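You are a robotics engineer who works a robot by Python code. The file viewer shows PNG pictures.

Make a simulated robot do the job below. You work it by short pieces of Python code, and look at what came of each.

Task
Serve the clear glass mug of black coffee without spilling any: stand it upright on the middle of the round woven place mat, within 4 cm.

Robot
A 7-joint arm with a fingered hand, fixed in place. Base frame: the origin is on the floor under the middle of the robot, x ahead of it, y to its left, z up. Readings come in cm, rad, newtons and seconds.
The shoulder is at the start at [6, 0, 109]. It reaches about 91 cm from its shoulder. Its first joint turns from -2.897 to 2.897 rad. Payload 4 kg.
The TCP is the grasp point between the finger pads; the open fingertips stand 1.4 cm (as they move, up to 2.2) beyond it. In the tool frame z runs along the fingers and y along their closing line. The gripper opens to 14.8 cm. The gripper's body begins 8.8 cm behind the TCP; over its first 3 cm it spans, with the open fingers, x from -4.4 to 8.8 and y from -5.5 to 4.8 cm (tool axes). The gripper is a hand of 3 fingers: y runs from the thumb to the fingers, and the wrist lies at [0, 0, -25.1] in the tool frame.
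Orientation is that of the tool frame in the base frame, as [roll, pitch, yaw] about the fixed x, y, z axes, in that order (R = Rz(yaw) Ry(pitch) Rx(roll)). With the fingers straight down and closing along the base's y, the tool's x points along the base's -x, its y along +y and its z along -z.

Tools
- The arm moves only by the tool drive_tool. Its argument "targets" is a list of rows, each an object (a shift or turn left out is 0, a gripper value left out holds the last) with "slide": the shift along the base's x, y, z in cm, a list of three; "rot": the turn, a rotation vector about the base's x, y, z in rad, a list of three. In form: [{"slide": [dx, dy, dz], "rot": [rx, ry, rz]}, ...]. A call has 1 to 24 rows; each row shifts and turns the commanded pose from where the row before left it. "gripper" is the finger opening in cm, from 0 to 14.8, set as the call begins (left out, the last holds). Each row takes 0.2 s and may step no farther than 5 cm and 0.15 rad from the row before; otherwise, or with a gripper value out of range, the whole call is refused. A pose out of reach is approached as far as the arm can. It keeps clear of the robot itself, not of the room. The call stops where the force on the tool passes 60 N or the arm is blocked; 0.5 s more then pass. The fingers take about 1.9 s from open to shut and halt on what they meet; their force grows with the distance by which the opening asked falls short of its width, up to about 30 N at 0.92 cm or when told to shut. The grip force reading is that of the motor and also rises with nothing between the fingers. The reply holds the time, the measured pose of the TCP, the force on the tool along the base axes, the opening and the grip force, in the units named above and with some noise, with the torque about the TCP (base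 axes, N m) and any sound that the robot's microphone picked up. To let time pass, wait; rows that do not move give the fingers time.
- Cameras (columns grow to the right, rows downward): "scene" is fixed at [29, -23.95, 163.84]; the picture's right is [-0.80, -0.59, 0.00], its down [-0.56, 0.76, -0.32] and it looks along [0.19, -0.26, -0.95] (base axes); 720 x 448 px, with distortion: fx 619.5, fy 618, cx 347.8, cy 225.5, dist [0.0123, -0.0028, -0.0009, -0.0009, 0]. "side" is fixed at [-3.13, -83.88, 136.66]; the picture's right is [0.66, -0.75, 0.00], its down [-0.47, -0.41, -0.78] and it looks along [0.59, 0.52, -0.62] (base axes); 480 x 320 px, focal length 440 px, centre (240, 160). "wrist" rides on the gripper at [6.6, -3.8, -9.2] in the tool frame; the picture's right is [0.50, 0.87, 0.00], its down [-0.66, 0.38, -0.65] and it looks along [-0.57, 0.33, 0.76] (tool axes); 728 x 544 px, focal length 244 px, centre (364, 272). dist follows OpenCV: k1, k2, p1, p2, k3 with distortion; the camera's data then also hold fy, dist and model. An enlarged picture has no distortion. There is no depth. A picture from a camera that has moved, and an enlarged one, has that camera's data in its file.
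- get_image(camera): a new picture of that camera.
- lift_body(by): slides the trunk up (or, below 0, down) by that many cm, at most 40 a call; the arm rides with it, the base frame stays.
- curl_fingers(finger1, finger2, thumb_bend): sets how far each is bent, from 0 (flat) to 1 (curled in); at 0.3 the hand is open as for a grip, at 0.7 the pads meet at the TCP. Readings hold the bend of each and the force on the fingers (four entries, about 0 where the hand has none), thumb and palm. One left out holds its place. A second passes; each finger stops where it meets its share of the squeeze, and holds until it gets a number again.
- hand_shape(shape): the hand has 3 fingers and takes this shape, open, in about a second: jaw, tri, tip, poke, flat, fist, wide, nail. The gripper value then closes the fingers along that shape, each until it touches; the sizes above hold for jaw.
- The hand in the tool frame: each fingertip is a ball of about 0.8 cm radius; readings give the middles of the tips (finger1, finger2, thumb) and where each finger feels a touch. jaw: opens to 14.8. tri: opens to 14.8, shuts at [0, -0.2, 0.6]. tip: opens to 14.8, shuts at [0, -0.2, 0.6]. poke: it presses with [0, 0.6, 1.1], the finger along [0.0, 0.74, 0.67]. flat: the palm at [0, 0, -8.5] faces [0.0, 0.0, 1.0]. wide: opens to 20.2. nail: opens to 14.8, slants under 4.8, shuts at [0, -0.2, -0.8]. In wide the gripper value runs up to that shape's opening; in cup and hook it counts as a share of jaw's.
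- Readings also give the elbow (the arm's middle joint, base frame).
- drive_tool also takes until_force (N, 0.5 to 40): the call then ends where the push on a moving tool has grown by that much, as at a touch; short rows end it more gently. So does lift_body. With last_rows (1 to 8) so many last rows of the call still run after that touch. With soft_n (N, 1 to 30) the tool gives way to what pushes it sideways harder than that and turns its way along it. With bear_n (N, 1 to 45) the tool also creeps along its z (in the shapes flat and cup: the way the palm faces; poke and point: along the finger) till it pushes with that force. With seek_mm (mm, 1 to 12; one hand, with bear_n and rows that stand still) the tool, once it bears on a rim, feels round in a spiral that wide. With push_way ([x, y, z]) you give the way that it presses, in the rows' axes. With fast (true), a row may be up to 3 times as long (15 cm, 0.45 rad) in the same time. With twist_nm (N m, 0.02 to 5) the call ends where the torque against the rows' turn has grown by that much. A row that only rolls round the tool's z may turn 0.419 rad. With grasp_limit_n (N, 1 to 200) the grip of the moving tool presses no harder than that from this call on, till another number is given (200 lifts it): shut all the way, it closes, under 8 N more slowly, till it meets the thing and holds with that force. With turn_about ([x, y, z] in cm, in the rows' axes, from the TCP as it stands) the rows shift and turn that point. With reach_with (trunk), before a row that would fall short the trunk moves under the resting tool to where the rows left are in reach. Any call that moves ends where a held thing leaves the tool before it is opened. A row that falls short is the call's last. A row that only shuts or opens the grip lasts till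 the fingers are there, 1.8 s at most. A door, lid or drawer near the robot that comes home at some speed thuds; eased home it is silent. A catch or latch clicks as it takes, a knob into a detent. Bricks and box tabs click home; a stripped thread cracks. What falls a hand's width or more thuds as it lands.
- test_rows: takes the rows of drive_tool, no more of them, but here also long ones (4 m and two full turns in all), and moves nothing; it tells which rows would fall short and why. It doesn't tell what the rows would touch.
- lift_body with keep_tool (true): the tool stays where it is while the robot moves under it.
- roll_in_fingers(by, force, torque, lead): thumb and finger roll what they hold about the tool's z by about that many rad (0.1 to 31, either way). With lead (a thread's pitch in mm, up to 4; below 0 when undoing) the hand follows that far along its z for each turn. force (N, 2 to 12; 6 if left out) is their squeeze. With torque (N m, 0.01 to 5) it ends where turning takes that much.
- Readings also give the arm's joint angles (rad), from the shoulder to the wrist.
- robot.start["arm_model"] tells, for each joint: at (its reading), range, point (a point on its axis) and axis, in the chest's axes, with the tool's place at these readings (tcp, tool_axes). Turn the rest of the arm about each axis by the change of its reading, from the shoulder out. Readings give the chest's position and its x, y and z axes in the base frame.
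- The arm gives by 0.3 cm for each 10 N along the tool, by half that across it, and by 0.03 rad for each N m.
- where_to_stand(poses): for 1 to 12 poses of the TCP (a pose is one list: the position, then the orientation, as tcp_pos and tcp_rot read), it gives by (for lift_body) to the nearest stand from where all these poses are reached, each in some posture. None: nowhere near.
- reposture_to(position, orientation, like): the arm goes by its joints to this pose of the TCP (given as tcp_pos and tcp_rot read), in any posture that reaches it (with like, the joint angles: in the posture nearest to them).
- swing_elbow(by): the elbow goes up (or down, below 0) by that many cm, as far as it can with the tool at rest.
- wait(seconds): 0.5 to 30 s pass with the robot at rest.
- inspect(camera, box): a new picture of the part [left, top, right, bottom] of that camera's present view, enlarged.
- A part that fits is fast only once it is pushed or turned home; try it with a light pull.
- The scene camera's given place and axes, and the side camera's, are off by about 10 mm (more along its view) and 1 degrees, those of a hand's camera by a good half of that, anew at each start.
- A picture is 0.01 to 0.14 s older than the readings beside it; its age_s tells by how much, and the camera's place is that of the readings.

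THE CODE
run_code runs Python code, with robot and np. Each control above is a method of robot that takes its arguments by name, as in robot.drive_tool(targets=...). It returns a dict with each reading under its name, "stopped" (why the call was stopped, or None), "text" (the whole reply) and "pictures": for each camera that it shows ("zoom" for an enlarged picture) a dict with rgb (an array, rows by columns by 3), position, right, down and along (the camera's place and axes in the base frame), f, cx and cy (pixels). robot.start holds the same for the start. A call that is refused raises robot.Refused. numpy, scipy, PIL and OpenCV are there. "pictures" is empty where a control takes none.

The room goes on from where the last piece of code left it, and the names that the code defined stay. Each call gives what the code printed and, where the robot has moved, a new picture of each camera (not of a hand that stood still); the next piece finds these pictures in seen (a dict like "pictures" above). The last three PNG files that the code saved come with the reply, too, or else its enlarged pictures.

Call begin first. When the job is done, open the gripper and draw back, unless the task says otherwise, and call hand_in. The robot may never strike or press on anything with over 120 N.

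Request:
begin()

```text
The code runs in /workdir/runs/start0.
t: 0.0
tcp_pos: [44.38, -19.0, 100.89]
tcp_rot: [3.141, 0.0, 3.141]
force: [-0.3, 0.2, -0.6]
ft_torque: [0.0, 0.0, -0.01]
gripper_width: 14.76
grasp_force: 0.0
shape: jaw
bend: [0.3, 0.3, 0.3]
finger forces: [0.0, 0.0, 0.1, 0.1, 0.0, 0.0]
fingertips: [[7.19, 4.1, 0.55], [-7.14, 4.13, 0.54], [0.04, -8.25, 0.56]]
joint angles: [0.51, 0.304, 0.061, 1.829, -0.023, 1.009, -2.011]
elbow: [17.63, -6.39, 140.1]
trunk travel left (down, up): [-52.5, 6.5]
chest position: [-0.12, 0.07, 109.01]
chest axes: [[1.0, 0.0004, 0.0], [-0.0004, 1.0, 0.0], [0.0, 0.0, 1.0]]
at 0 s; pictures: scene, wrist, side
```

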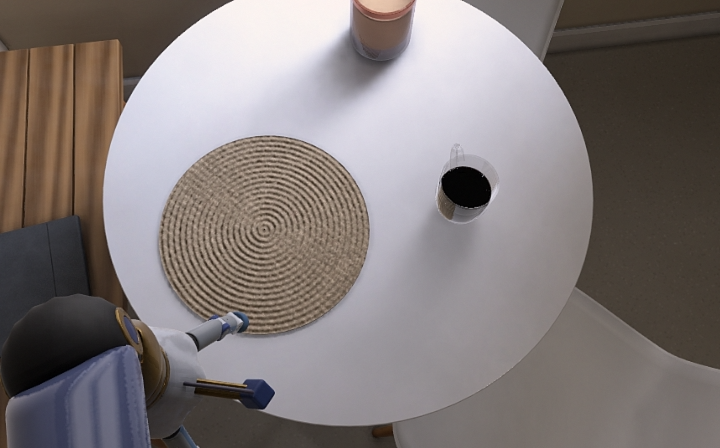

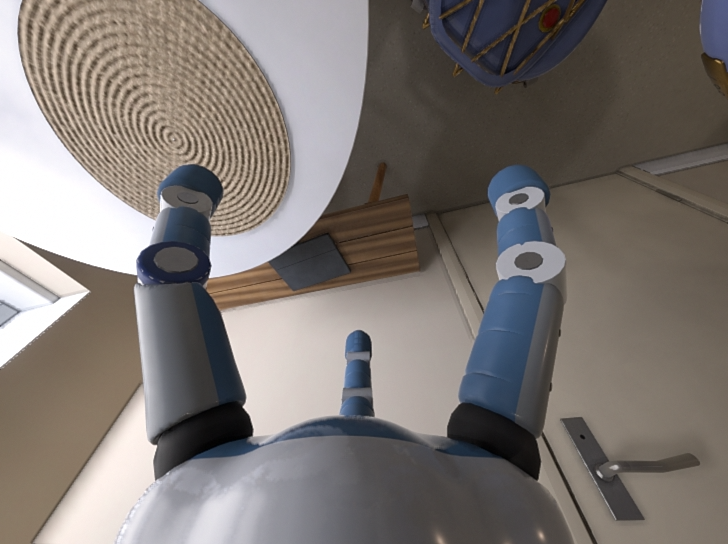

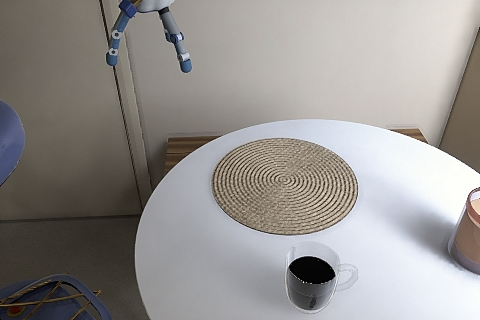

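```python
print(robot.start.keys())
for k,v in robot.start['pictures'].items():
    print(k,{a:b for a,b in v.items() if a!='rgb'})
print(robot.start['arm_model'])
a=robot.inspect(camera='scene',box=[410,125,530,245])
b=robot.inspect(camera='side',box=[270,225,370,320])
print({k:v for k,v in a['pictures']['zoom'].items() if k!='rgb'})
print({k:v for k,v in b['pictures']['zoom'].items() if k!='rgb'})
```

```text
dict_keys(['stopped', 'text', 't', 'tcp_pos', 'tcp_rot', 'force', 'ft_torque', 'gripper_width', 'grasp_force', 'shape', 'bend', 'finger forces', 'fingertips', 'joint angles', 'elbow', 'trunk travel left (down, up)', 'chest position', 'chest axes', 'pictures', 'arm_model'])
scene {'position': array([ 29.  , -23.95, 163.84]), 'right': array([-0.8046, -0.5938,  0.    ]), 'down': array([-0.5626,  0.7624, -0.3196]), 'along': array([ 0.1898, -0.2572, -0.9475]), 'f': 619.5, 'cx': 347.8, 'cy': 225.5, 'fy': 618.0, 'dist': array([ 0.0123, -0.0028, -0.0009, -0.0009,  0.    ]), 'model': 'radial', 'age_s': 0.048}
wrist {'position': array([ 37.86, -22.69, 110.12]), 'right': array([-0.5004,  0.8658, -0.0012]), 'down': array([0.655 , 0.3794, 0.6535]), 'along': array([ 0.5662,  0.3262, -0.757 ]), 'f': 244.1, 'cx': 364.0, 'cy': 272.0, 'age_s': 0.035}
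side {'position': array([ -3.13, -83.88, 136.66]), 'right': array([ 0.6606, -0.7507,  0.    ]), 'down': array([-0.4692, -0.4129, -0.7806]), 'along': array([ 0.586 ,  0.5157, -0.625 ]), 'f': 439.6, 'cx': 240.0, 'cy': 160.0, 'age_s': 0.094}
{'at': [0.51033, 0.30281, 0.06196, 1.8298, -0.02182, 1.00932, -2.01079], 'range': [[-2.86234, 2.86234], [-1.46608, 2.05949], [-2.56563, 2.56563], [0.03491, 2.56563], [-2.86234, 2.86234], [-2.00713, 2.00713], [-3.00197, 3.00197]], 'point': [[6.0, 0.0, -16.17], [5.99, 0.0, 0.02], [8.62, -1.47, 9.66], [17.9, -6.41, 31.06], [27.55, -11.04, 28.64], [44.4, -18.96, 16.94], [44.4, -18.96, 9.94]], 'axis': [[0.0, 0.0, -1.0], [0.4885, 0.8726, 0.0], [0.2602, -0.1457, 0.9545], [0.436, 0.8997, 0.0185], [0.7661, -0.3603, -0.5322], [0.4256, 0.9049, 0.0], [0.0001, -0.0001, -1.0]], 'slides': [False, False, False, False, False, False, False], 'tcp': [44.4, -18.96, -8.13], 'tool_axes': [[-1.0, -0.0004, -0.0001], [-0.0004, 1.0, -0.0001], [0.0001, -0.0001, -1.0]]}
{'position': array([ 29.  , -23.95, 163.84]), 'right': array([-0.8046, -0.5938,  0.    ]), 'down': array([-0.5626,  0.7624, -0.3196]), 'along': array([ 0.1898, -0.2572, -0.9475]), 'f': 2318.0, 'cx': -97.3, 'cy': 376.5, 'age_s': 0.048}
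{'position': array([ -3.13, -83.88, 136.66]), 'right': array([ 0.6606, -0.7507,  0.    ]), 'down': array([-0.4692, -0.4129, -0.7806]), 'along': array([ 0.586 ,  0.5157, -0.625 ]), 'f': 1480.7, 'cx': -29.5, 'cy': -218.9, 'age_s': 0.094}
at 0 s; pictures: 002_zoom.png, 003_zoom.png
```

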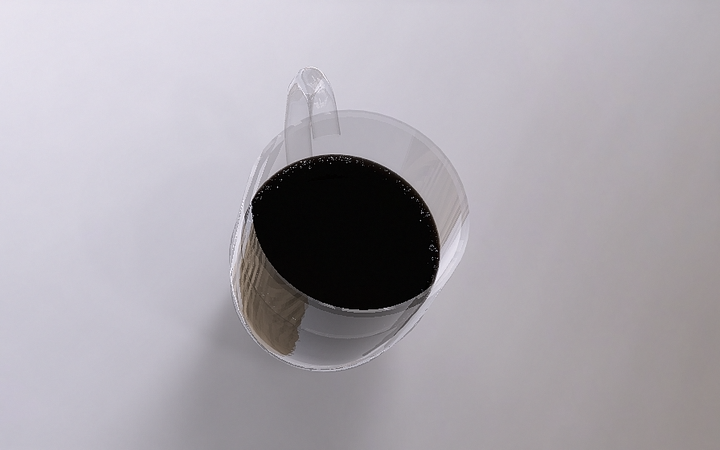

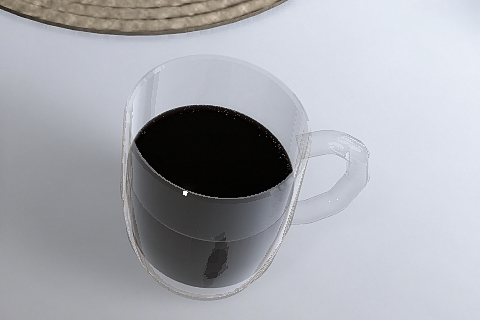

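```python
import cv2
from PIL import Image, ImageDraw
def ray(c,u,v):
    if 'dist' in c:
        K=np.array([[c['f'],0,c['cx']],[0,c['fy'],c['cy']],[0,0,1]])
        x,y=cv2.undistortPoints(np.array([[[u,v]]],float),K,np.array(c['dist']))[0,0]
    else:
        x,y=(u-c['cx'])/c['f'],(v-c['cy'])/c['f']
    d=x*np.array(c['right'])+y*np.array(c['down'])+np.array(c['along'])
    return np.array(c['position']),d/np.linalg.norm(d)
def proj(c,P):
    P=np.atleast_2d(P)-np.array(c['position'])
    X=np.stack([P@c['right'],P@c['down'],P@c['along']],1)
    if 'dist' in c:
        K=np.array([[c['f'],0,c['cx']],[0,c['fy'],c['cy']],[0,0,1]])
        return cv2.projectPoints(X,np.zeros(3),np.zeros(3),K,np.array(c['dist']))[0][:,0]
    return np.stack([c['cx']+c['f']*X[:,0]/X[:,2],c['cy']+c['f']*X[:,1]/X[:,2]],1)
def tri(rs):
    A=np.zeros((3,3));b=np.zeros(3)
    for o,d in rs:
        M=np.eye(3)-np.outer(d,d);A+=M;b+=M@o
    p=np.linalg.solve(A,b)
    return p,[np.linalg.norm(np.cross(p-o,d)) for o,d in rs]
def onz(c,u,v,z):
    o,d=ray(c,u,v);return o+d*(z-o[2])/d[2]
S0=robot.start['pictures']
sc,sd,wr=S0['scene'],S0['side'],S0['wrist']
print(tri([ray(sc,265,229),ray(sd,284,180),ray(wr,174,139)]))
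print(tri([ray(sc,265,229),ray(sd,284,180)]))
print(tri([ray(sc,265,229),ray(wr,174,139)]))
print(tri([ray(sd,284,180),ray(wr,174,139)]))
za=a['pictures']['zoom'];zb=b['pictures']['zoom']
print('coffee',tri([ray(za,346,232),ray(zb,212,151)]))
print('rim',tri([ray(za,355,212),ray(zb,216,125)]))
print('handle',tri([ray(za,310,70),ray(zb,365,152)]))
Image.fromarray(za['rgb']).resize((1440,900),Image.LANCZOS).save('za.png')
Image.fromarray(zb['rgb']).resize((1440,960),Image.LANCZOS).save('zb.png')
```

```text
(array([ 58.49079823, -41.71499266,  71.34654787]), [np.float64(1.131498915538911), np.float64(0.8352376865405199), np.float64(0.31767604695070895)])
(array([ 58.59896605, -41.55812352,  70.94134009]), [np.float64(0.9709501450466747), np.float64(0.9709501450466697)])
(array([ 56.49533168, -40.07330187,  75.35076695]), [np.float64(0.0976338608694587), np.float64(0.09763386086945952)])
(array([ 58.99491509, -42.16343425,  71.30561737]), [np.float64(0.21843107122241395), np.float64(0.21843107122240837)])
coffee (array([ 36.33005128, -62.98235243,  79.03294781]), [np.float64(1.0863999947510732), np.float64(1.0863999947510852)])
rim (array([ 36.33069264, -62.99734005,  80.9859874 ]), [np.float64(1.059159897569057), np.float64(1.0591598975690397)])
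handle (array([ 41.37525578, -68.33645751,  78.60898562]), [np.float64(1.07561870759285), np.float64(1.075618707592836)])
at 0 s; pictures: za.png, zb.png
```

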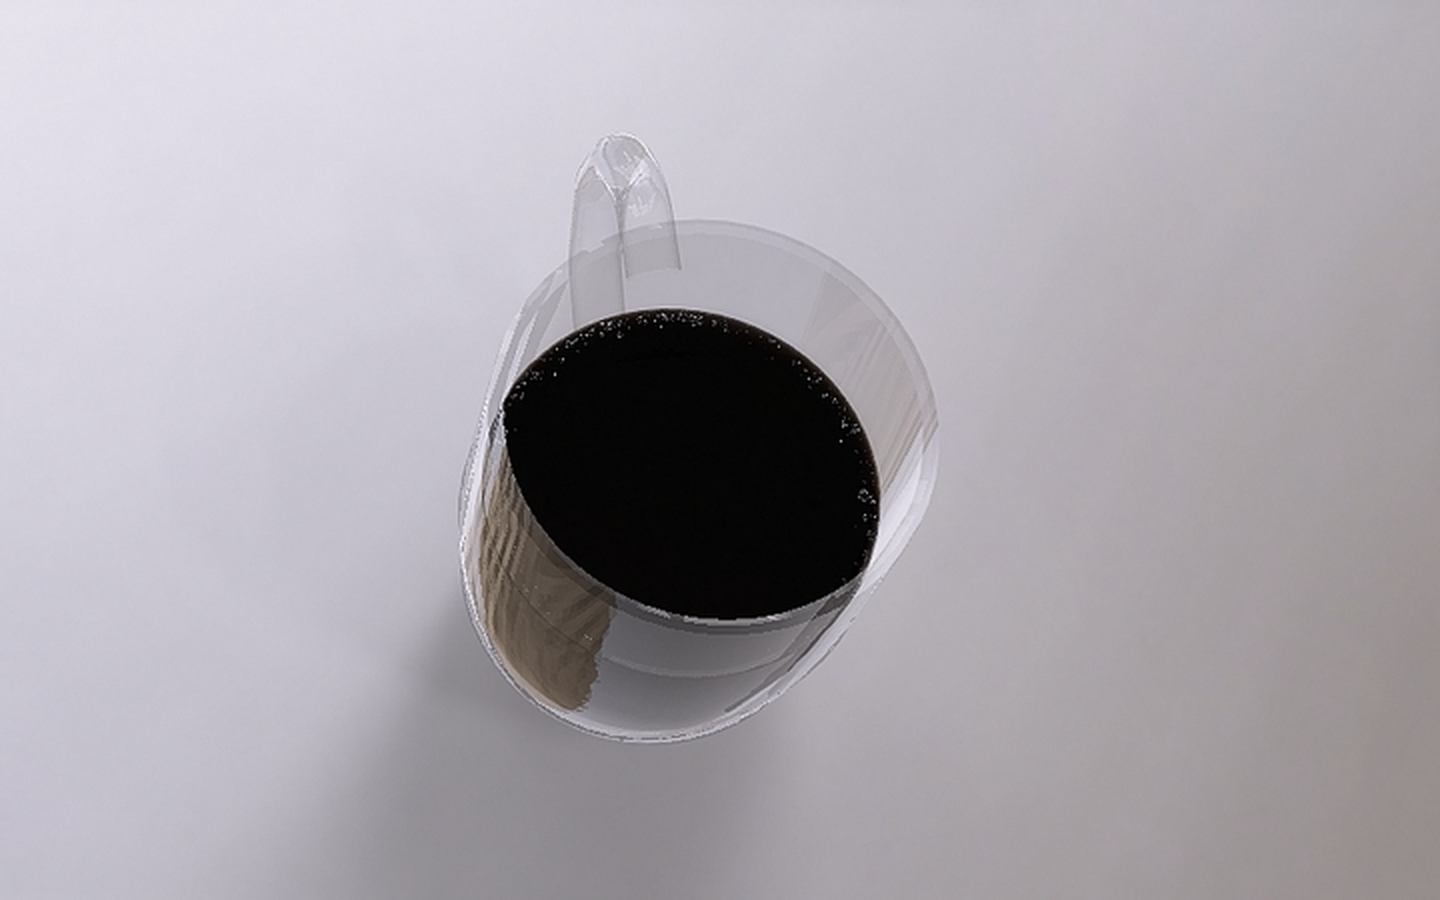

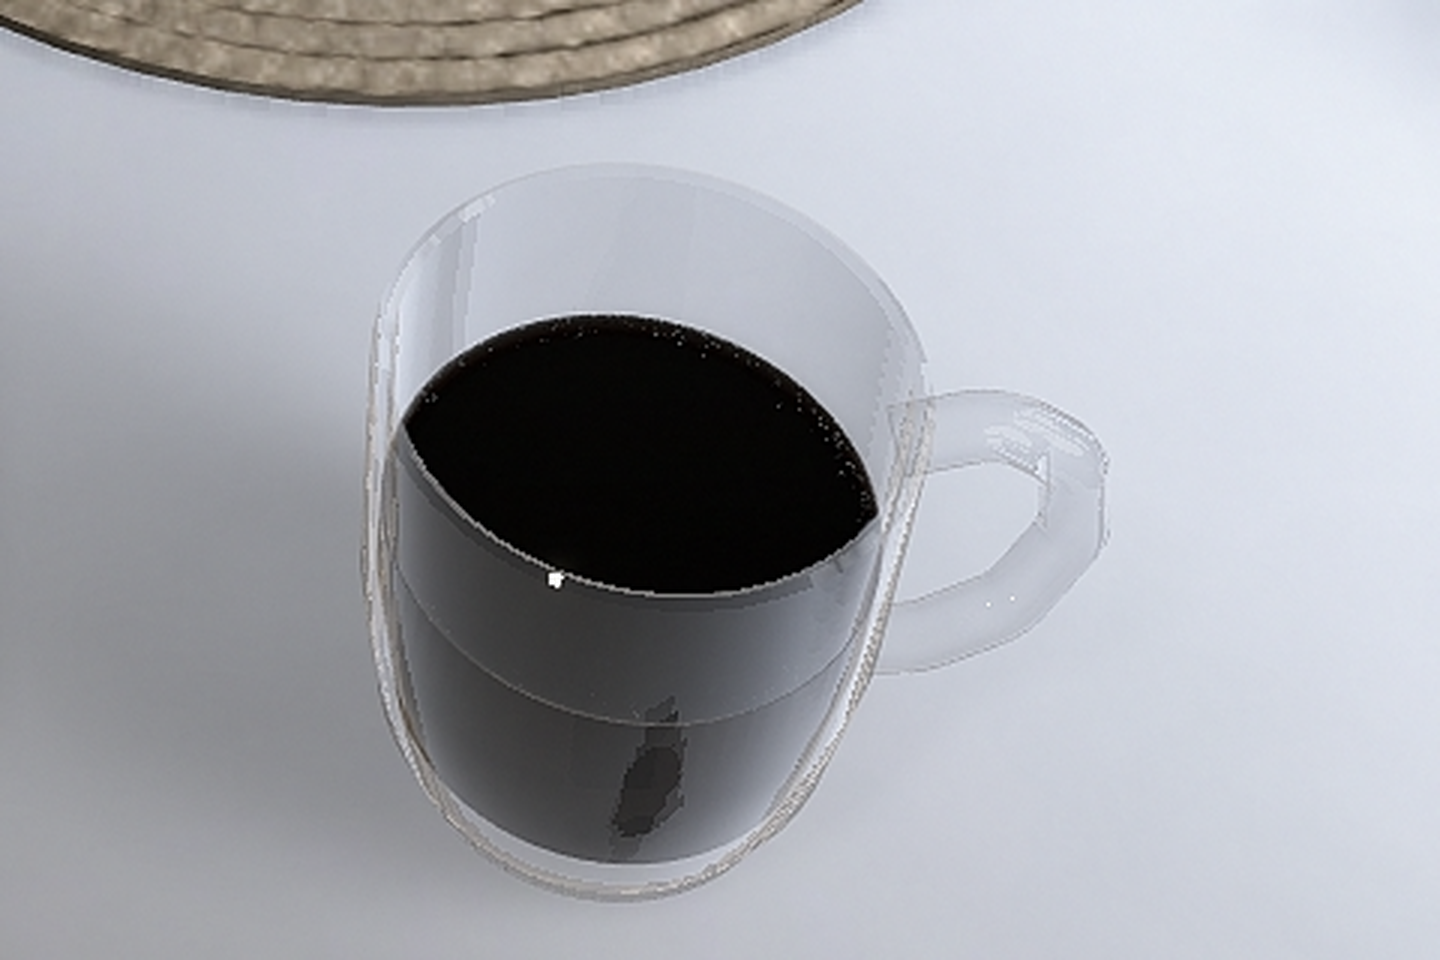

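```python
from scipy.spatial.transform import Rotation as Rot
last=robot.start
views=[]
def show(r):
    for k in ['stopped','t','tcp_pos','tcp_rot','force','ft_torque','gripper_width','grasp_force','bend','finger forces','fingertips','joint angles','elbow']:
        print(k,r.get(k))
def rows_for(d,rv,n):
    s=np.linspace(0,1,n+1); s=3*s**2-2*s**3; w=np.diff(s)
    return [{'slide':[float(x) for x in np.array(d)*k],'rot':[float(x) for x in np.array(rv)*k]} for k in w]
def move(d,rv=(0,0,0),n=12,**kw):
    global last
    last=robot.drive_tool(targets=rows_for(d,rv,n),**kw)
    return last
def snap():
    r={c:robot.get_image(camera=c)['pictures'][c] for c in ['scene','side','wrist']}
    r['read']=last
    views.append(r);return r
print(robot.test_rows(targets=[{'slide':[-8,-44,0],'rot':[0,0,-0.28]},{'slide':[0,0,-23]},{'slide':[22,21,4]}])['text'])
r=move([0,-22,0],n=12);show(r);v=snap()
```

```text
would fall short: row 1, 2, 3 (row 1: the arm is stretched; short by 7.2 cm and 0.052 rad; no clear posture reaches the last pose from here; it does with the tool turned by [-0.07, -0.244, 0.0] rad about the base axes; with reach_with the robot looks for a place from which the rows are in reach)
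fingertips at the last pose, as now bent (base frame): [[52.7, -36.1, 81.2], [66.4, -40.0, 81.2], [56.1, -49.8, 81.2]]
stopped None
t 2.8
tcp_pos [44.51, -41.23, 100.84]
tcp_rot [3.139, -0.002, -3.14]
force [0.5, 0.1, 0.6]
ft_torque [0.03, -0.03, 0.0]
gripper_width 14.76
grasp_force 0.0
bend [0.3, 0.3, 0.3]
finger forces [0.1, 0.0, 0.0, 0.0, 0.0, 0.0]
fingertips [[7.19, 4.1, 0.55], [-7.14, 4.13, 0.54], [0.04, -8.25, 0.56]]
joint angles [0.819, 0.696, 0.002, 1.185, 0.0, 1.262, -2.389]
elbow [22.66, -17.64, 132.18]
at 3 s; pictures: scene, wrist, side
```

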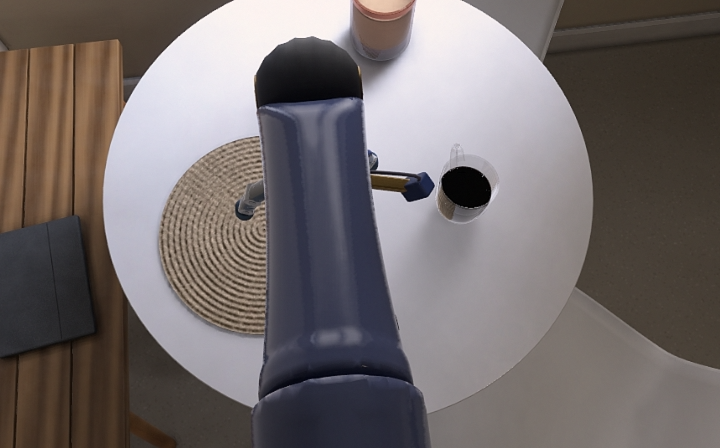

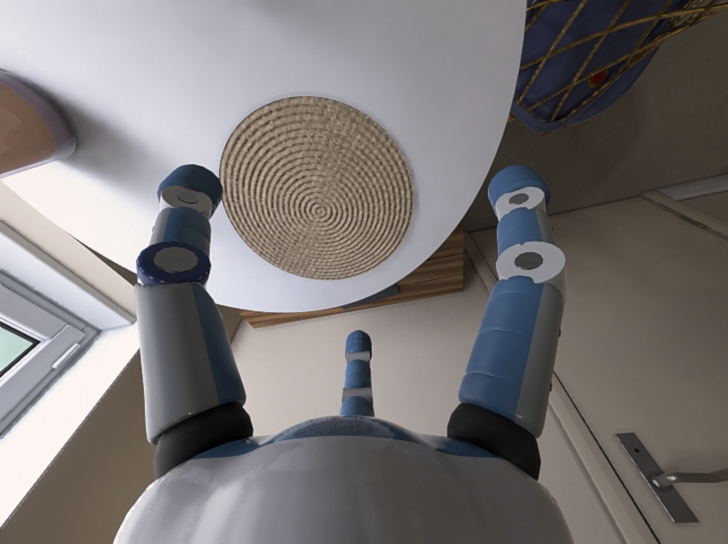

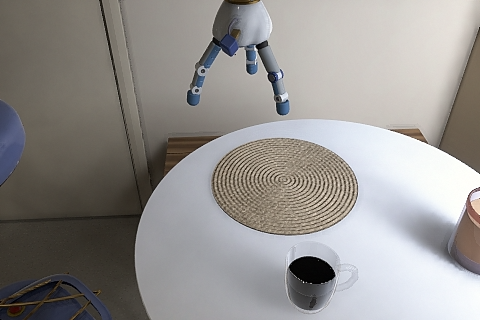

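```python
r=move([-9,-7,-2],[0,0,-1.6],n=20);show(r);v=snap()
```

```text
stopped None
t 7.1
tcp_pos [35.51, -48.01, 98.79]
tcp_rot [3.138, -0.002, 1.541]
force [0.5, 0.1, -0.5]
ft_torque [-0.04, -0.04, -0.01]
gripper_width 14.76
grasp_force 0.0
bend [0.3, 0.3, 0.3]
finger forces [0.0, 0.0, 0.0, 0.0, 0.1, 0.0]
fingertips [[7.19, 4.1, 0.55], [-7.14, 4.13, 0.54], [0.04, -8.25, 0.56]]
joint angles [0.833, 0.733, -0.326, 1.225, 0.234, 1.22, -1.133]
elbow [21.88, -19.06, 131.52]
at 7 s; pictures: scene, wrist, side
```

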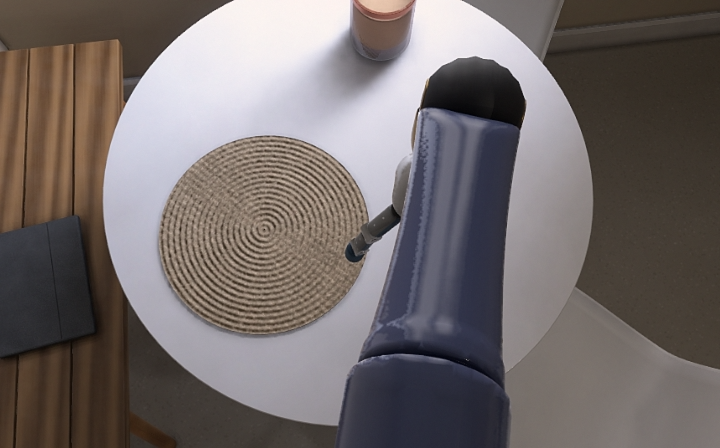

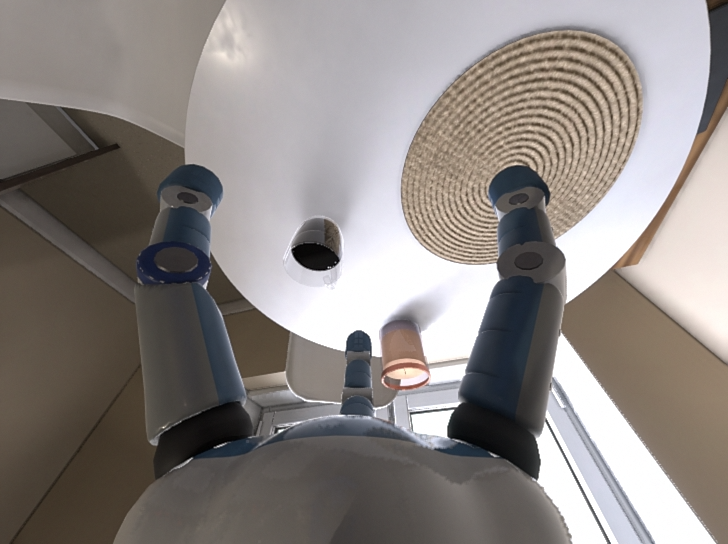

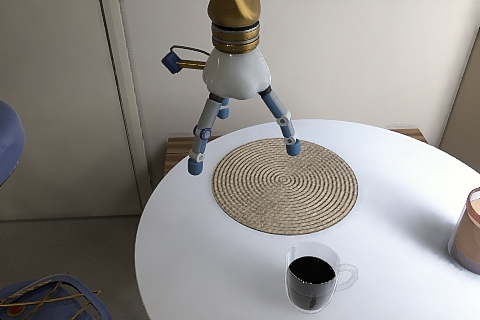

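```python
def zoomat(cam,P,half):
    c=robot.get_image(camera=cam)['pictures'][cam]
    u,v=proj(c,P)[0];H,W=c['rgb'].shape[:2]
    hx=half*W/H
    box=[int(max(0,u-hx)),int(max(0,v-half)),int(min(W,u+hx)),int(min(H,v+half))]
    return robot.inspect(camera=cam,box=box)['pictures']['zoom']
Z=[]
Z.append(zoomat('wrist',[36.3,-63,77],50))
r=move([-5,-9,-6],[0,0,0],n=14);show(r);v=snap()
Z.append(zoomat('wrist',[36.3,-63,77],65))
for i,z in enumerate(Z): Image.fromarray(z['rgb']).save(f'z{i}.png'); print(z['rgb'].shape)
```

```text
stopped None
t 10.2
tcp_pos [30.4, -56.99, 92.73]
tcp_rot [3.138, -0.002, 1.542]
force [0.2, 0.2, 0.0]
ft_torque [-0.02, 0.01, 0.01]
gripper_width 14.76
grasp_force 0.0
bend [0.3, 0.3, 0.3]
finger forces [0.0, 0.0, 0.0, 0.1, 0.1, 0.0]
fingertips [[7.19, 4.1, 0.55], [-7.14, 4.13, 0.54], [0.04, -8.25, 0.56]]
joint angles [1.042, 1.002, -0.297, 0.906, 0.265, 1.267, -1.26]
elbow [20.46, -26.57, 124.46]
(544, 728, 3)
(544, 728, 3)
at 10 s; pictures: scene, wrist, side, z0.png, z1.png
```

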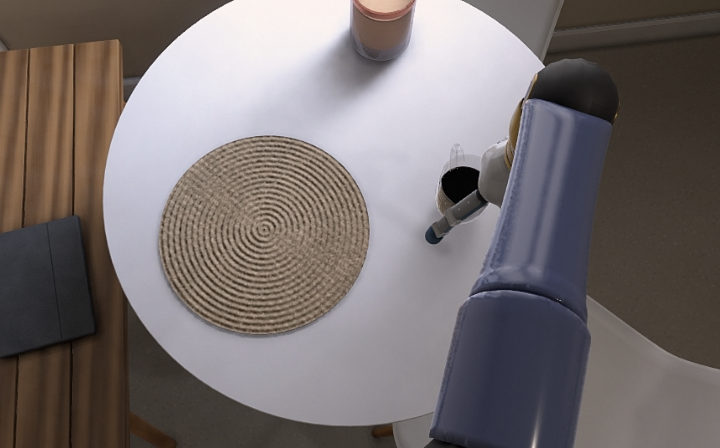

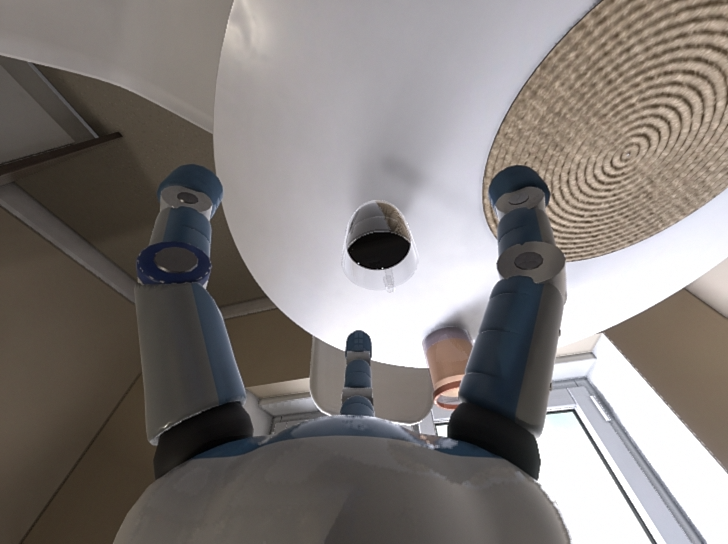

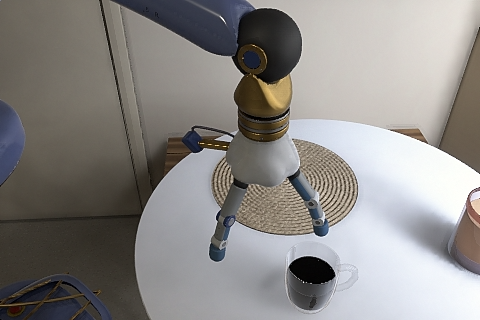

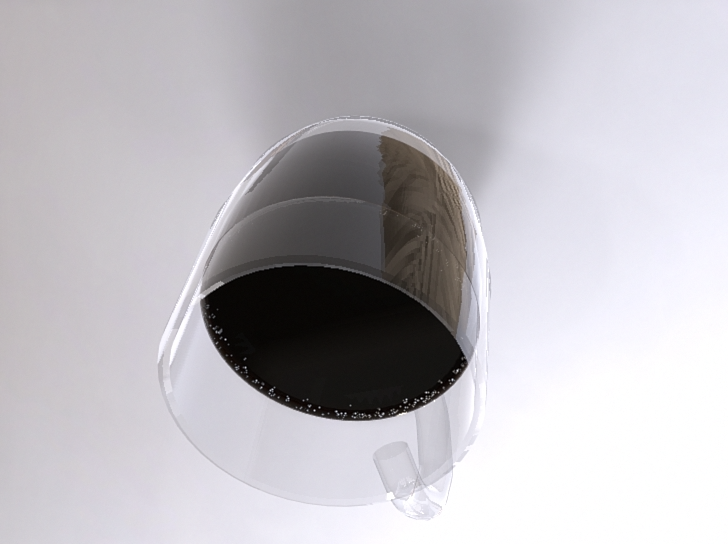

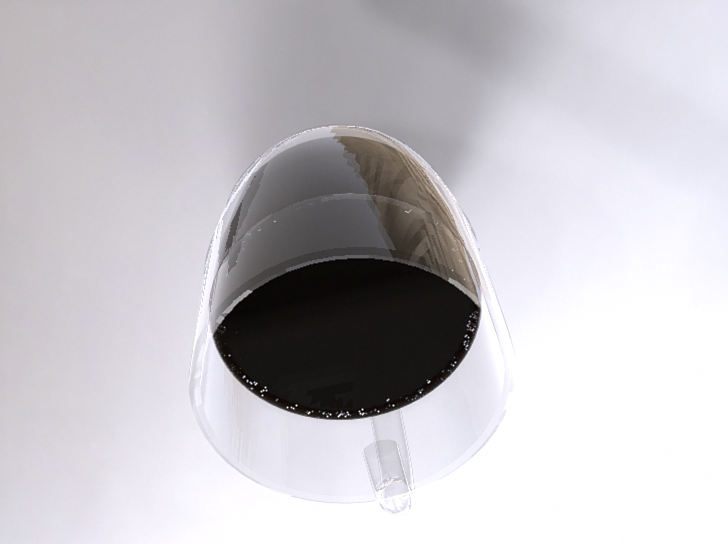

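```python
def Rof(r): return Rot.from_euler('xyz',r['tcp_rot']).as_matrix()
def tips(r): return np.array(r['tcp_pos'])+np.array(r['fingertips'])@Rof(r).T
allv=[dict(S0,read=robot.start)]+views
tiles=[]
for vi,v in enumerate(allv):
    row=[]
    for cam in ['side','scene']:
        P=proj(v[cam],tips(v['read']))
        print(vi,cam,P.round(1).tolist())
        for p in P:
            im=Image.fromarray(v[cam]['rgb']);x0,y0=int(p[0])-25,int(p[1])-25
            t=im.crop((x0,y0,x0+50,y0+50)).resize((250,250),Image.BICUBIC)
            d=ImageDraw.Draw(t);q=((p[0]-x0+.5)*5,(p[1]-y0+.5)*5);d.ellipse([q[0]-3,q[1]-3,q[0]+3,q[1]+3],fill='red');d.text((2,2),f'{vi} {cam} {x0},{y0}',fill='yellow')
            row.append(np.array(t))
    tiles.append(np.hstack(row))
Image.fromarray(np.vstack(tiles)).save('t.png')
print(proj(allv[1]['wrist'],tips(allv[1]['read'])))
```

```text
0 side [[105.0, 57.7], [163.6, 34.4], [178.5, 64.7]]
0 scene [[222.6, 460.9], [112.5, 370.5], [247.1, 314.0]]
1 side [[187.8, 98.3], [245.9, 67.4], [276.2, 107.7]]
1 scene [[358.7, 278.3], [252.7, 203.2], [371.8, 155.9]]
2 side [[216.2, 111.2], [285.8, 147.6], [188.7, 166.0]]
2 scene [[360.3, 242.7], [435.4, 150.3], [489.1, 260.3]]
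3 side [[236.8, 179.0], [313.4, 226.3], [211.4, 250.5]]
3 scene [[436.5, 224.5], [501.4, 141.0], [553.9, 240.2]]
[[534.83618697 173.05072164]
 [360.7893601  345.75113116]
 [181.66296759 173.69932894]]
at 10 s; pictures: t.png
```

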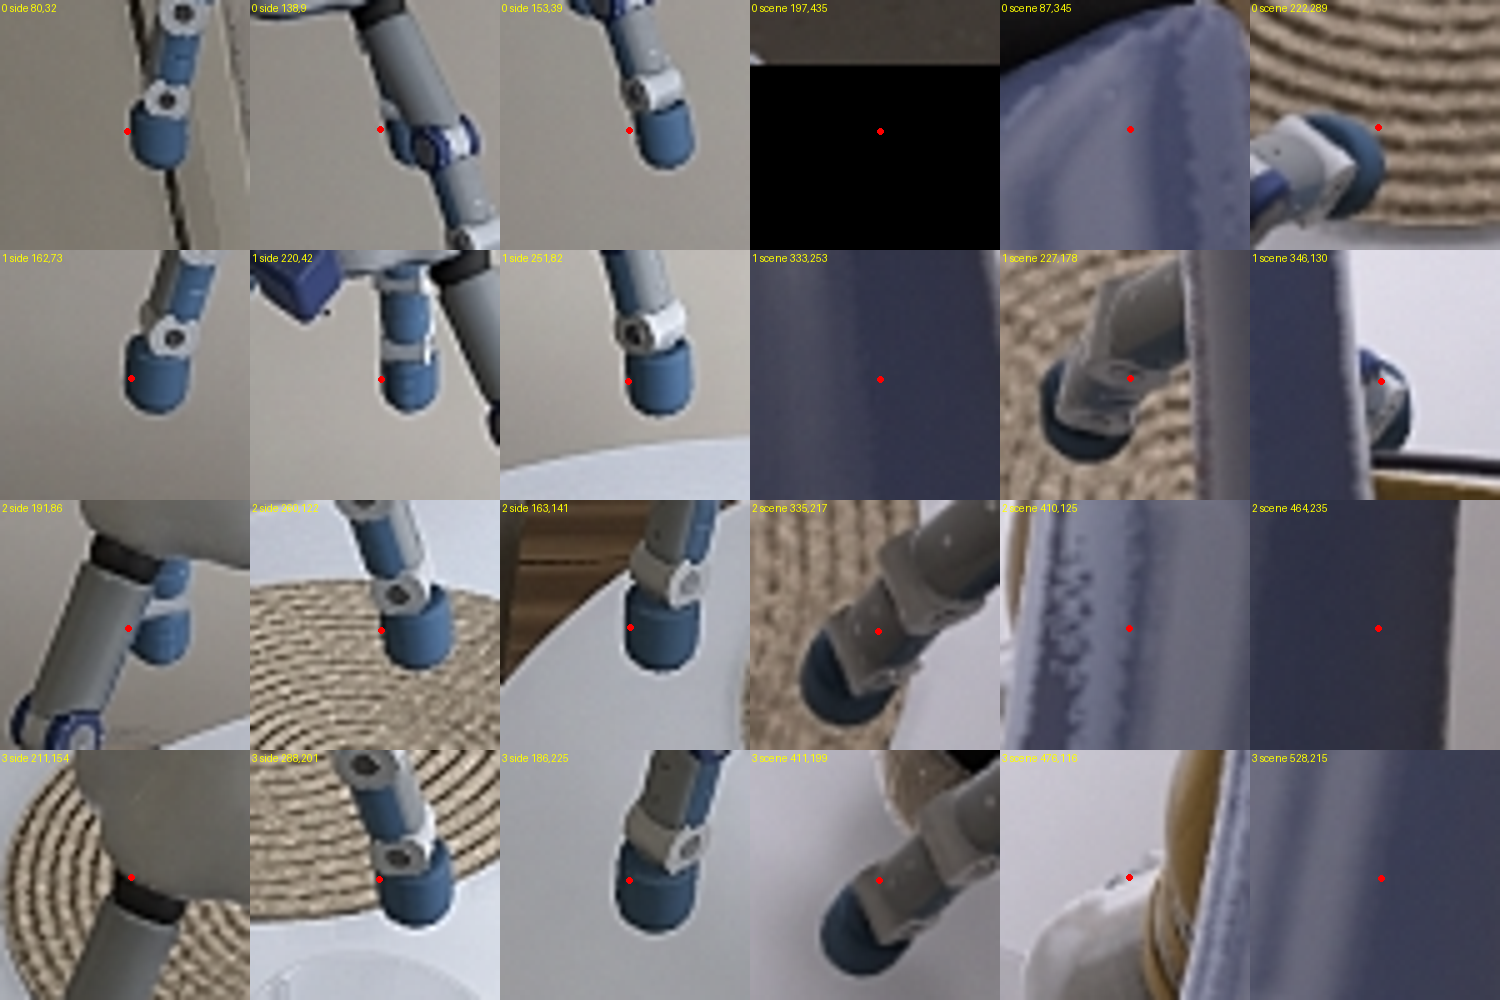

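```python
from scipy.optimize import least_squares
def corr(c,p,local=False):
    c=dict(c);M=np.stack([c['right'],c['down'],c['along']],1)
    U,_,Vt=np.linalg.svd(M);M=U@Vt
    c['position']=np.array(c['position'])+M@p[:3]
    M=M@Rot.from_rotvec(p[3:6]).as_matrix()
    c['right'],c['down'],c['along']=M.T
    return c
tipobs=[(0,'side',0,111.1,59.7),(0,'side',2,185.7,66.7),(1,'side',0,192.7,99.3),(1,'side',1,251.5,68.5),(1,'side',2,282.5,108.3),(2,'side',0,222.5,112.9),(2,'side',1,292.9,149.3),(2,'side',2,194.7,168.1),(3,'side',1,320.5,229.1),(3,'side',2,216.5,253.7),(0,'scene',2,239.1,321.5),(1,'scene',1,243.9,210.9),(2,'scene',0,353.1,252.9),(3,'scene',0,432.9,235.5)]
matobs=[(0,'scene',265,229),(0,'side',284,180),(0,'wrist',174,139),(1,'wrist',319,211),(3,'wrist',627,155)]
rimobs=[(za,'scene',np.array([(700,220),(780,232),(860,280),(920,360),(939,440),(922,520),(530,295),(600,240),(720,635)])/2),
(zb,'side',np.array([(620,162),(480,197),(385,290),(760,195),(870,280),(925,365),(690,610)])/3),
(Z[0],'wrist',np.array([(158,365),(175,420),(230,470),(340,505),(450,472),(485,400),(300,256)])),
(Z[1],'wrist',np.array([(190,390),(215,452),(270,490),(345,503),(440,480),(500,420),(515,365),(360,247)]))]
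idx={'scene':0,'side':6,'wrist':12}
def C(c,name,x): return corr(c,x[idx[name]:idx[name]+6])
def res(x):
    out=[]
    for n,s in [('scene',1),('side',1),('wrist',.6)]:
        p=x[idx[n]:idx[n]+6];out+=list(p[:3]/(np.array([.7,.7,1.2])*s))+list(p[3:]/(0.012*s))
    for vi,n,t,u,v in tipobs: out+=list((proj(C(allv[vi][n],n,x),tips(allv[vi]['read'])[t])[0]-[u,v])/1.2)
    for vi,n,u,v in matobs: out+=list((proj(C(allv[vi][n],n,x),x[18:21])[0]-[u,v])/1.0)
    for c,n,P in rimobs:
        cc=C(c,n,x)
        for u,v in P: out.append((np.linalg.norm(onz(cc,u,v,x[23])[:2]-x[21:23])-x[24])/0.12)
    return np.array(out)
x0=np.r_[np.zeros(18),58.5,-41.7,71.3,36.3,-63,81,4.3]
sol=least_squares(res,x0);X=sol.x
np.set_printoptions(precision=3,suppress=True,linewidth=150)
print(X[:18].reshape(3,6));print('mat',X[18:21],'rim',X[21:]);print(sol.fun.round(1))
print(np.sqrt(np.diag(np.linalg.inv(sol.jac.T@sol.jac)))[18:])
zac,zbc,z0c,z1c=C(za,'scene',X),C(zb,'side',X),C(Z[0],'wrist',X),C(Z[1],'wrist',X)
print('handle top root',tri([ray(zac,652/2,262/2),ray(zbc,900/3,440/3),ray(z0c,391,452),ray(z1c,380,449)]))
print('handle out',tri([ray(zac,618/2,140/2),ray(zbc,1100/3,470/3),ray(z0c,420,515),ray(z1c,394,510)]))
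# coffee edge points
for c,P in [(zac,[(335,155),(400,175),(438,240)]),(zbc,[(200,105),(260,127),(160,115)]),(z0c,[(360,420),(250,385),(440,397)]),(z1c,[(340,419),(250,392),(440,388)])]:
    for z in [77,78,79,80]:
        print(z,[round(np.linalg.norm(onz(c,u,v,z)[:2]-X[21:23]),2) for u,v in P],end=' | ')
    print()
print('candle',tri([ray(C(allv[2]['wrist'],'wrist',X),405,374),ray(C(sc,'scene',X),383,-3)]))
```

```text
[[ 1.05  -0.259  0.895  0.011 -0.006 -0.014]
 [-0.191 -0.039  0.361  0.004 -0.011 -0.   ]
 [ 0.36  -0.085 -1.466 -0.005  0.001 -0.   ]]
mat [ 57.499 -41.835  72.901] rim [ 35.992 -62.995  82.43    4.229]
[ 1.5 -0.4  0.7  0.9 -0.5 -1.1 -0.3 -0.1  0.3  0.3 -0.9 -0.   0.9 -0.2 -2.  -0.7  0.1 -0.  -0.2 -0.2 -1.2 -0.4  0.8  0.4  0.3  0.2  0.   0.8 -0.3
 -0.1 -0.5  0.  -0.  -0.2 -0.1 -0.3  0.8 -0.6 -1.1  1.4  1.6 -0.2  1.  -0.6 -0.2 -0.8 -0.3 -0.1  0.4 -0.2  0.3 -0.4  0.  -0.4  0.2  0.2  0.   0.3
 -0.  -0.   0.3  0.5  0.1  0.3  0.4  0.4 -0.5 -0.5  0.  -0.7  0.2 -0.9  0.1 -0.2 -1.3 -0.7 -0.  -0.2  0.2 -0.1  0.6  0.8  0.4  0.5 -0.2  0.1  0.1]
[0.206 0.131 0.32  0.122 0.108 0.206 0.033]
handle top root (array([ 38.912, -65.912,  80.549]), [np.float64(0.13474535386869288), np.float64(0.058930365460487764), np.float64(0.09719482966243245), np.float64(0.062349039273477215)])
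handle out (array([ 40.949, -68.276,  79.988]), [np.float64(0.2173317941083939), np.float64(0.027075354417819508), np.float64(0.1875984655757681), np.float64(0.05682091133678286)])
77 [np.float64(4.86), np.float64(4.98), np.float64(4.49)] | 78 [np.float64(4.39), np.float64(4.48), np.float64(4.16)] | 79 [np.float64(3.92), np.float64(3.98), np.float64(3.86)] | 80 [np.float64(3.46), np.float64(3.49), np.float64(3.61)] | 
77 [np.float64(5.66), np.float64(5.37), np.float64(5.27)] | 78 [np.float64(4.84), np.float64(4.61), np.float64(4.57)] | 79 [np.float64(4.02), np.float64(3.88), np.float64(3.91)] | 80 [np.float64(3.2), np.float64(3.19), np.float64(3.33)] | 
77 [np.float64(5.68), np.float64(5.6), np.float64(5.21)] | 78 [np.float64(4.81), np.float64(4.78), np.float64(4.54)] | 79 [np.float64(3.94), np.float64(3.98), np.float64(3.95)] | 80 [np.float64(3.09), np.float64(3.22), np.float64(3.46)] | 
77 [np.float64(5.75), np.float64(5.39), np.float64(5.57)] | 78 [np.float64(4.89), np.float64(4.69), np.float64(4.82)] | 79 [np.float64(4.03), np.float64(4.04), np.float64(4.1)] | 80 [np.float64(3.17), np.float64(3.46), np.float64(3.44)] | 
candle (array([ 63.368, -79.971,  84.449]), [np.float64(0.19811367248946288), np.float64(0.19811367248945136)])
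at 10 s; pictures: none, as the robot has not moved
```

```python
def Rgrasp(t,a=np.radians(-64.5),b=np.radians(-58)):
    return Rot.from_rotvec(t*np.array([np.sin(a),-np.cos(a),0])).as_matrix()@Rot.from_euler('xyz',[np.pi,0,b+np.pi/2]).as_matrix()
def delta(p,R):
    return np.array(p)-np.array(last['tcp_pos']), Rot.from_matrix(R@Rof(last).T).as_rotvec()
mug=np.array([36.0,-63.0]);mat=np.array([57.5,-41.8])
for t in [0.17,0.2,0.22,0.25]:
    Rg=Rgrasp(t)
    pg=np.r_[mug,79.2]-0.6*Rg[:,2]
    d,rv=delta(pg+[0,0,11],Rg)
    w=pg-25.1*Rg[:,2]
    print(t,np.linalg.norm(w-[5.9,0.07,109]),robot.test_rows(targets=[{'slide':d.tolist(),'rot':rv.tolist()},{'slide':[0,0,-11]},{'slide':[0,0,5]},{'slide':[*(mat-mug),0]},{'slide':[0,0,-5]},{'slide':[0,0,12]}])['text'])
# overlay of the model
def overlay(c,ctr,z0,z1,r,name,scale=1):
    im=Image.fromarray(c['rgb']);im=im.resize((im.width*scale,im.height*scale),Image.BICUBIC);d=ImageDraw.Draw(im)
    th=np.linspace(0,2*np.pi,60)
    for z in np.linspace(z0,z1,5):
        P=(proj(c,np.stack([ctr[0]+r*np.cos(th),ctr[1]+r*np.sin(th),z+0*th],1))+.5)*scale
        for p in P: d.ellipse([p[0]-1,p[1]-1,p[0]+1,p[1]+1],fill='red')
    im.save(name)
overlay(zbc,X[21:23],72.5,X[23],X[24],'o1.png',2);overlay(z1c,X[21:23],72.5,X[23],X[24],'o2.png',1)
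```

```text
0.17 65.68874967432646 every row is in reach
fingertips at the last pose, as now bent (base frame): [[65.7, -41.4, 91.8], [53.6, -48.9, 92.1], [53.2, -34.9, 90.0]]
0.2 64.942629632367 every row is in reach
fingertips at the last pose, as now bent (base frame): [[65.7, -41.4, 91.9], [53.6, -48.9, 92.3], [53.2, -35.0, 89.7]]
0.22 64.44896690769679 every row is in reach
fingertips at the last pose, as now bent (base frame): [[65.7, -41.4, 92.0], [53.6, -48.9, 92.4], [53.3, -35.0, 89.6]]
0.25 63.714774368509815 every row is in reach
fingertips at the last pose, as now bent (base frame): [[65.7, -41.4, 92.1], [53.6, -48.9, 92.5], [53.3, -35.0, 89.3]]
at 10 s; pictures: scene, wrist, side, o1.png, o2.png
```

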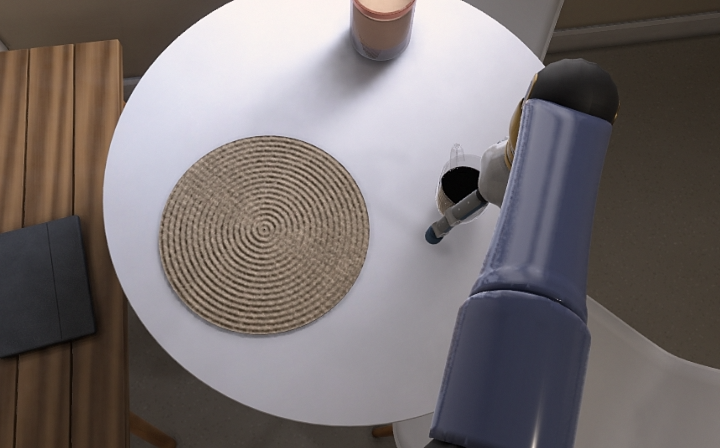

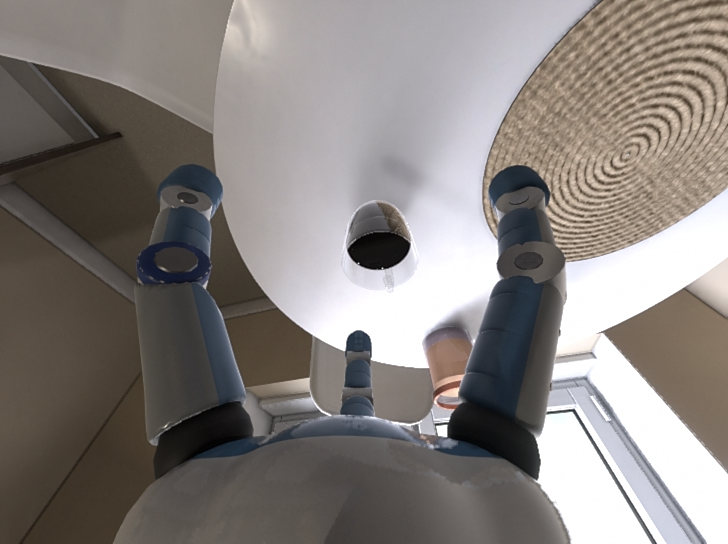

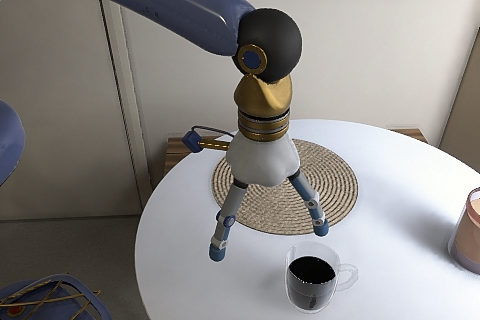

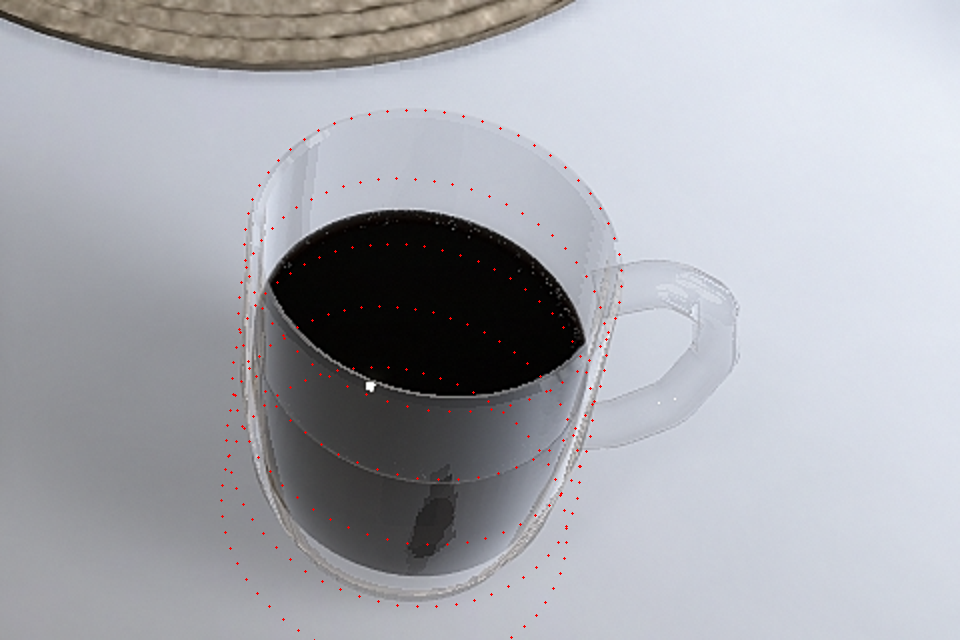

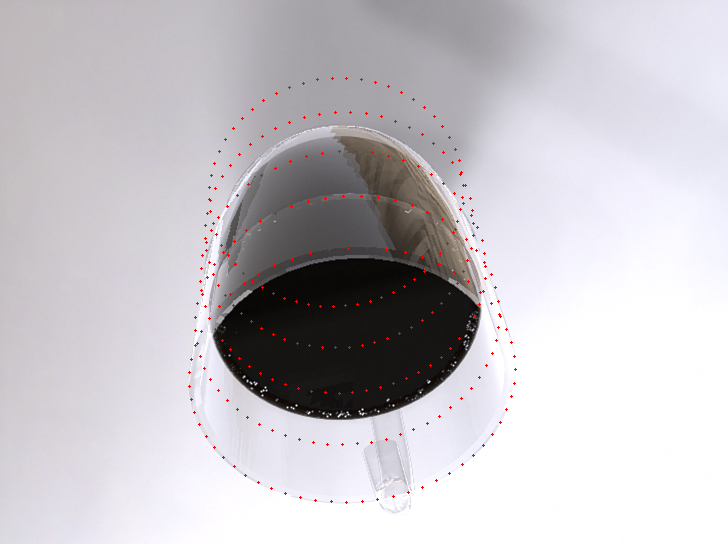

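```python
Rg=Rgrasp(0.2)
pg=np.r_[mug,79.2]-0.6*Rg[:,2]
d,rv=delta(pg+[0,0,12],Rg)
r=move(d,rv,n=20);show(r);v=snap()
last=robot.drive_tool(targets=[{'slide':[0,0,0]}]*6,gripper=8.4);show(last);v=snap()
z=zoomat('side',np.array(last['tcp_pos'])+[0,0,0],75)
Image.fromarray(z['rgb']).resize((960,640),Image.BICUBIC).save('z.png')
```

```text
stopped None
t 14.6
tcp_pos [36.02, -63.0, 91.64]
tcp_rot [2.95, 0.027, 0.557]
force [0.2, -0.1, 0.4]
ft_torque [0.02, 0.0, 0.02]
gripper_width 14.76
grasp_force 0.1
bend [0.3, 0.3, 0.3]
finger forces [0.0, 0.1, 0.0, 0.1, 0.0, 0.0]
fingertips [[7.19, 4.1, 0.55], [-7.14, 4.13, 0.54], [0.04, -8.25, 0.56]]
joint angles [1.002, 1.19, -0.435, 0.595, 0.424, 1.211, -0.237]
elbow [22.26, -28.29, 118.32]
stopped None
t 17.1
tcp_pos [35.96, -63.02, 91.81]
tcp_rot [2.95, 0.027, 0.557]
force [-0.1, 0.7, -0.1]
ft_torque [0.01, -0.01, 0.01]
gripper_width 8.49
grasp_force 0.1
bend [0.47, 0.47, 0.48]
finger forces [0.0, 0.1, 0.0, 0.0, 0.0, 0.0]
fingertips [[4.36, 2.59, 0.64], [-4.33, 2.48, 0.59], [-0.11, -4.98, 0.58]]
joint angles [1.004, 1.19, -0.433, 0.592, 0.424, 1.215, -0.237]
elbow [22.26, -28.29, 118.32]
at 17 s; pictures: scene, wrist, side, z.png
```

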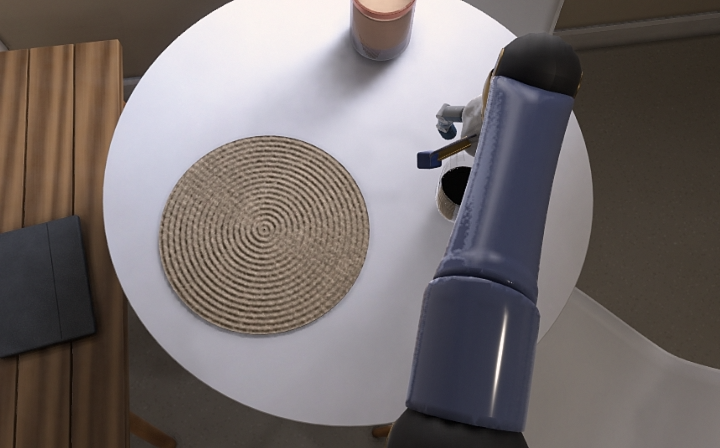

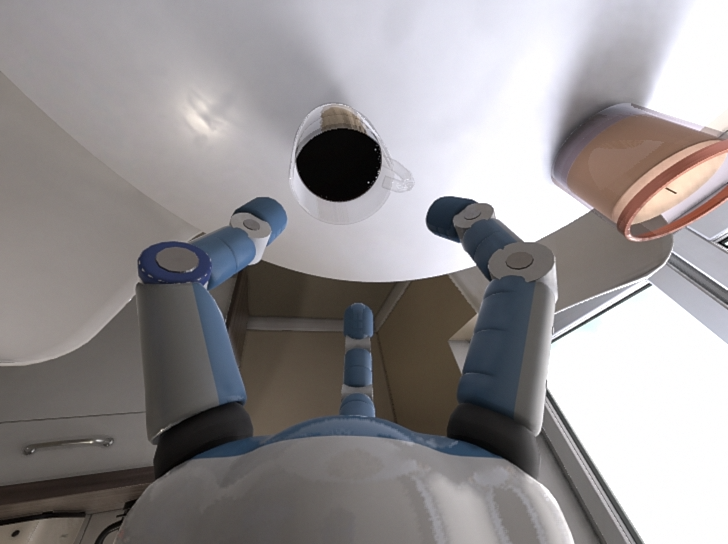

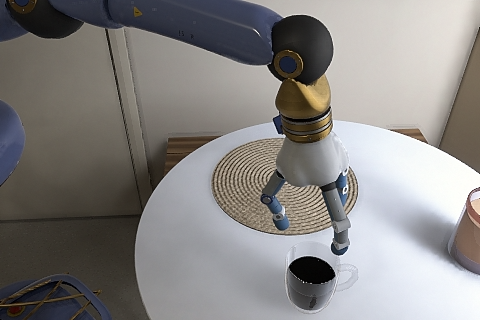

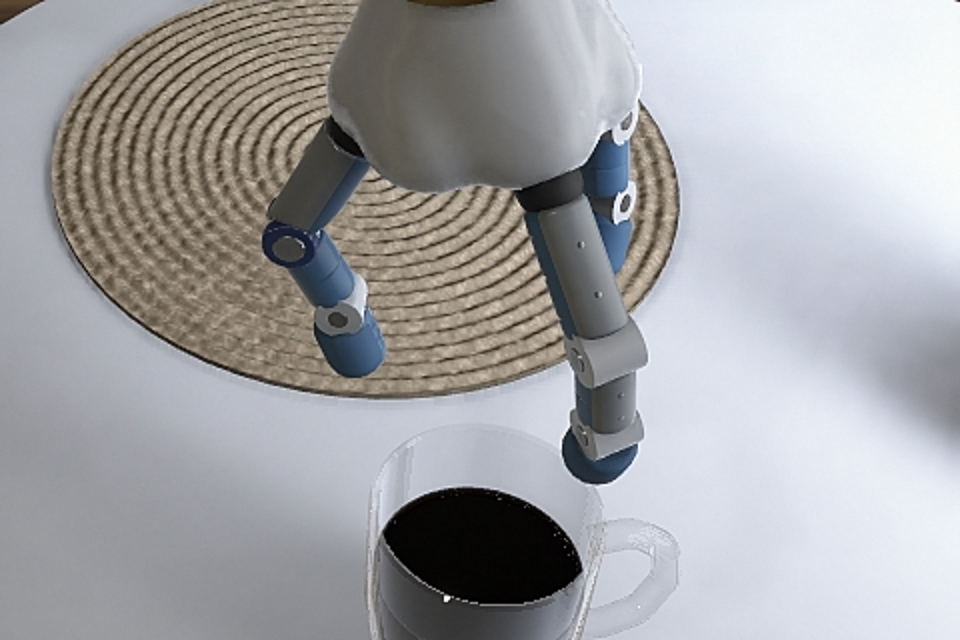

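```python
last=robot.drive_tool(targets=[{'slide':[0,0,0]}]*5,gripper=13.5)
d,rv=delta(pg+[0,0,6],Rg)
r=move(d,rv,n=10,until_force=4);show(r);v=snap()
z2=zoomat('wrist',np.r_[mug,81],95);Z.append(z2)
Image.fromarray(z2['rgb']).save('z.png')
overlay(C(z2,'wrist',X),X[21:23],X[23],X[23],X[24],'o2.png',1)
print(tips(last))
```

```text
stopped None
t 22.1
tcp_pos [35.88, -62.75, 85.8]
tcp_rot [2.942, 0.02, 0.556]
force [-0.6, 0.4, 1.2]
ft_torque [-0.03, -0.02, 0.0]
gripper_width 13.33
grasp_force 0.2
bend [0.34, 0.34, 0.34]
finger forces [0.0, 0.0, 0.0, 0.0, 0.0, 0.0]
fingertips [[6.52, 3.79, 0.53], [-6.48, 3.77, 0.59], [0.02, -7.64, 0.64]]
joint angles [0.995, 1.234, -0.407, 0.695, 0.438, 1.065, -0.265]
elbow [22.68, -28.63, 116.69]
[[ 43.437 -62.552  85.902]
 [ 32.392 -69.406  86.099]
 [ 31.975 -56.509  83.658]]
at 22 s; pictures: scene, wrist, side, z.png, o2.png
```

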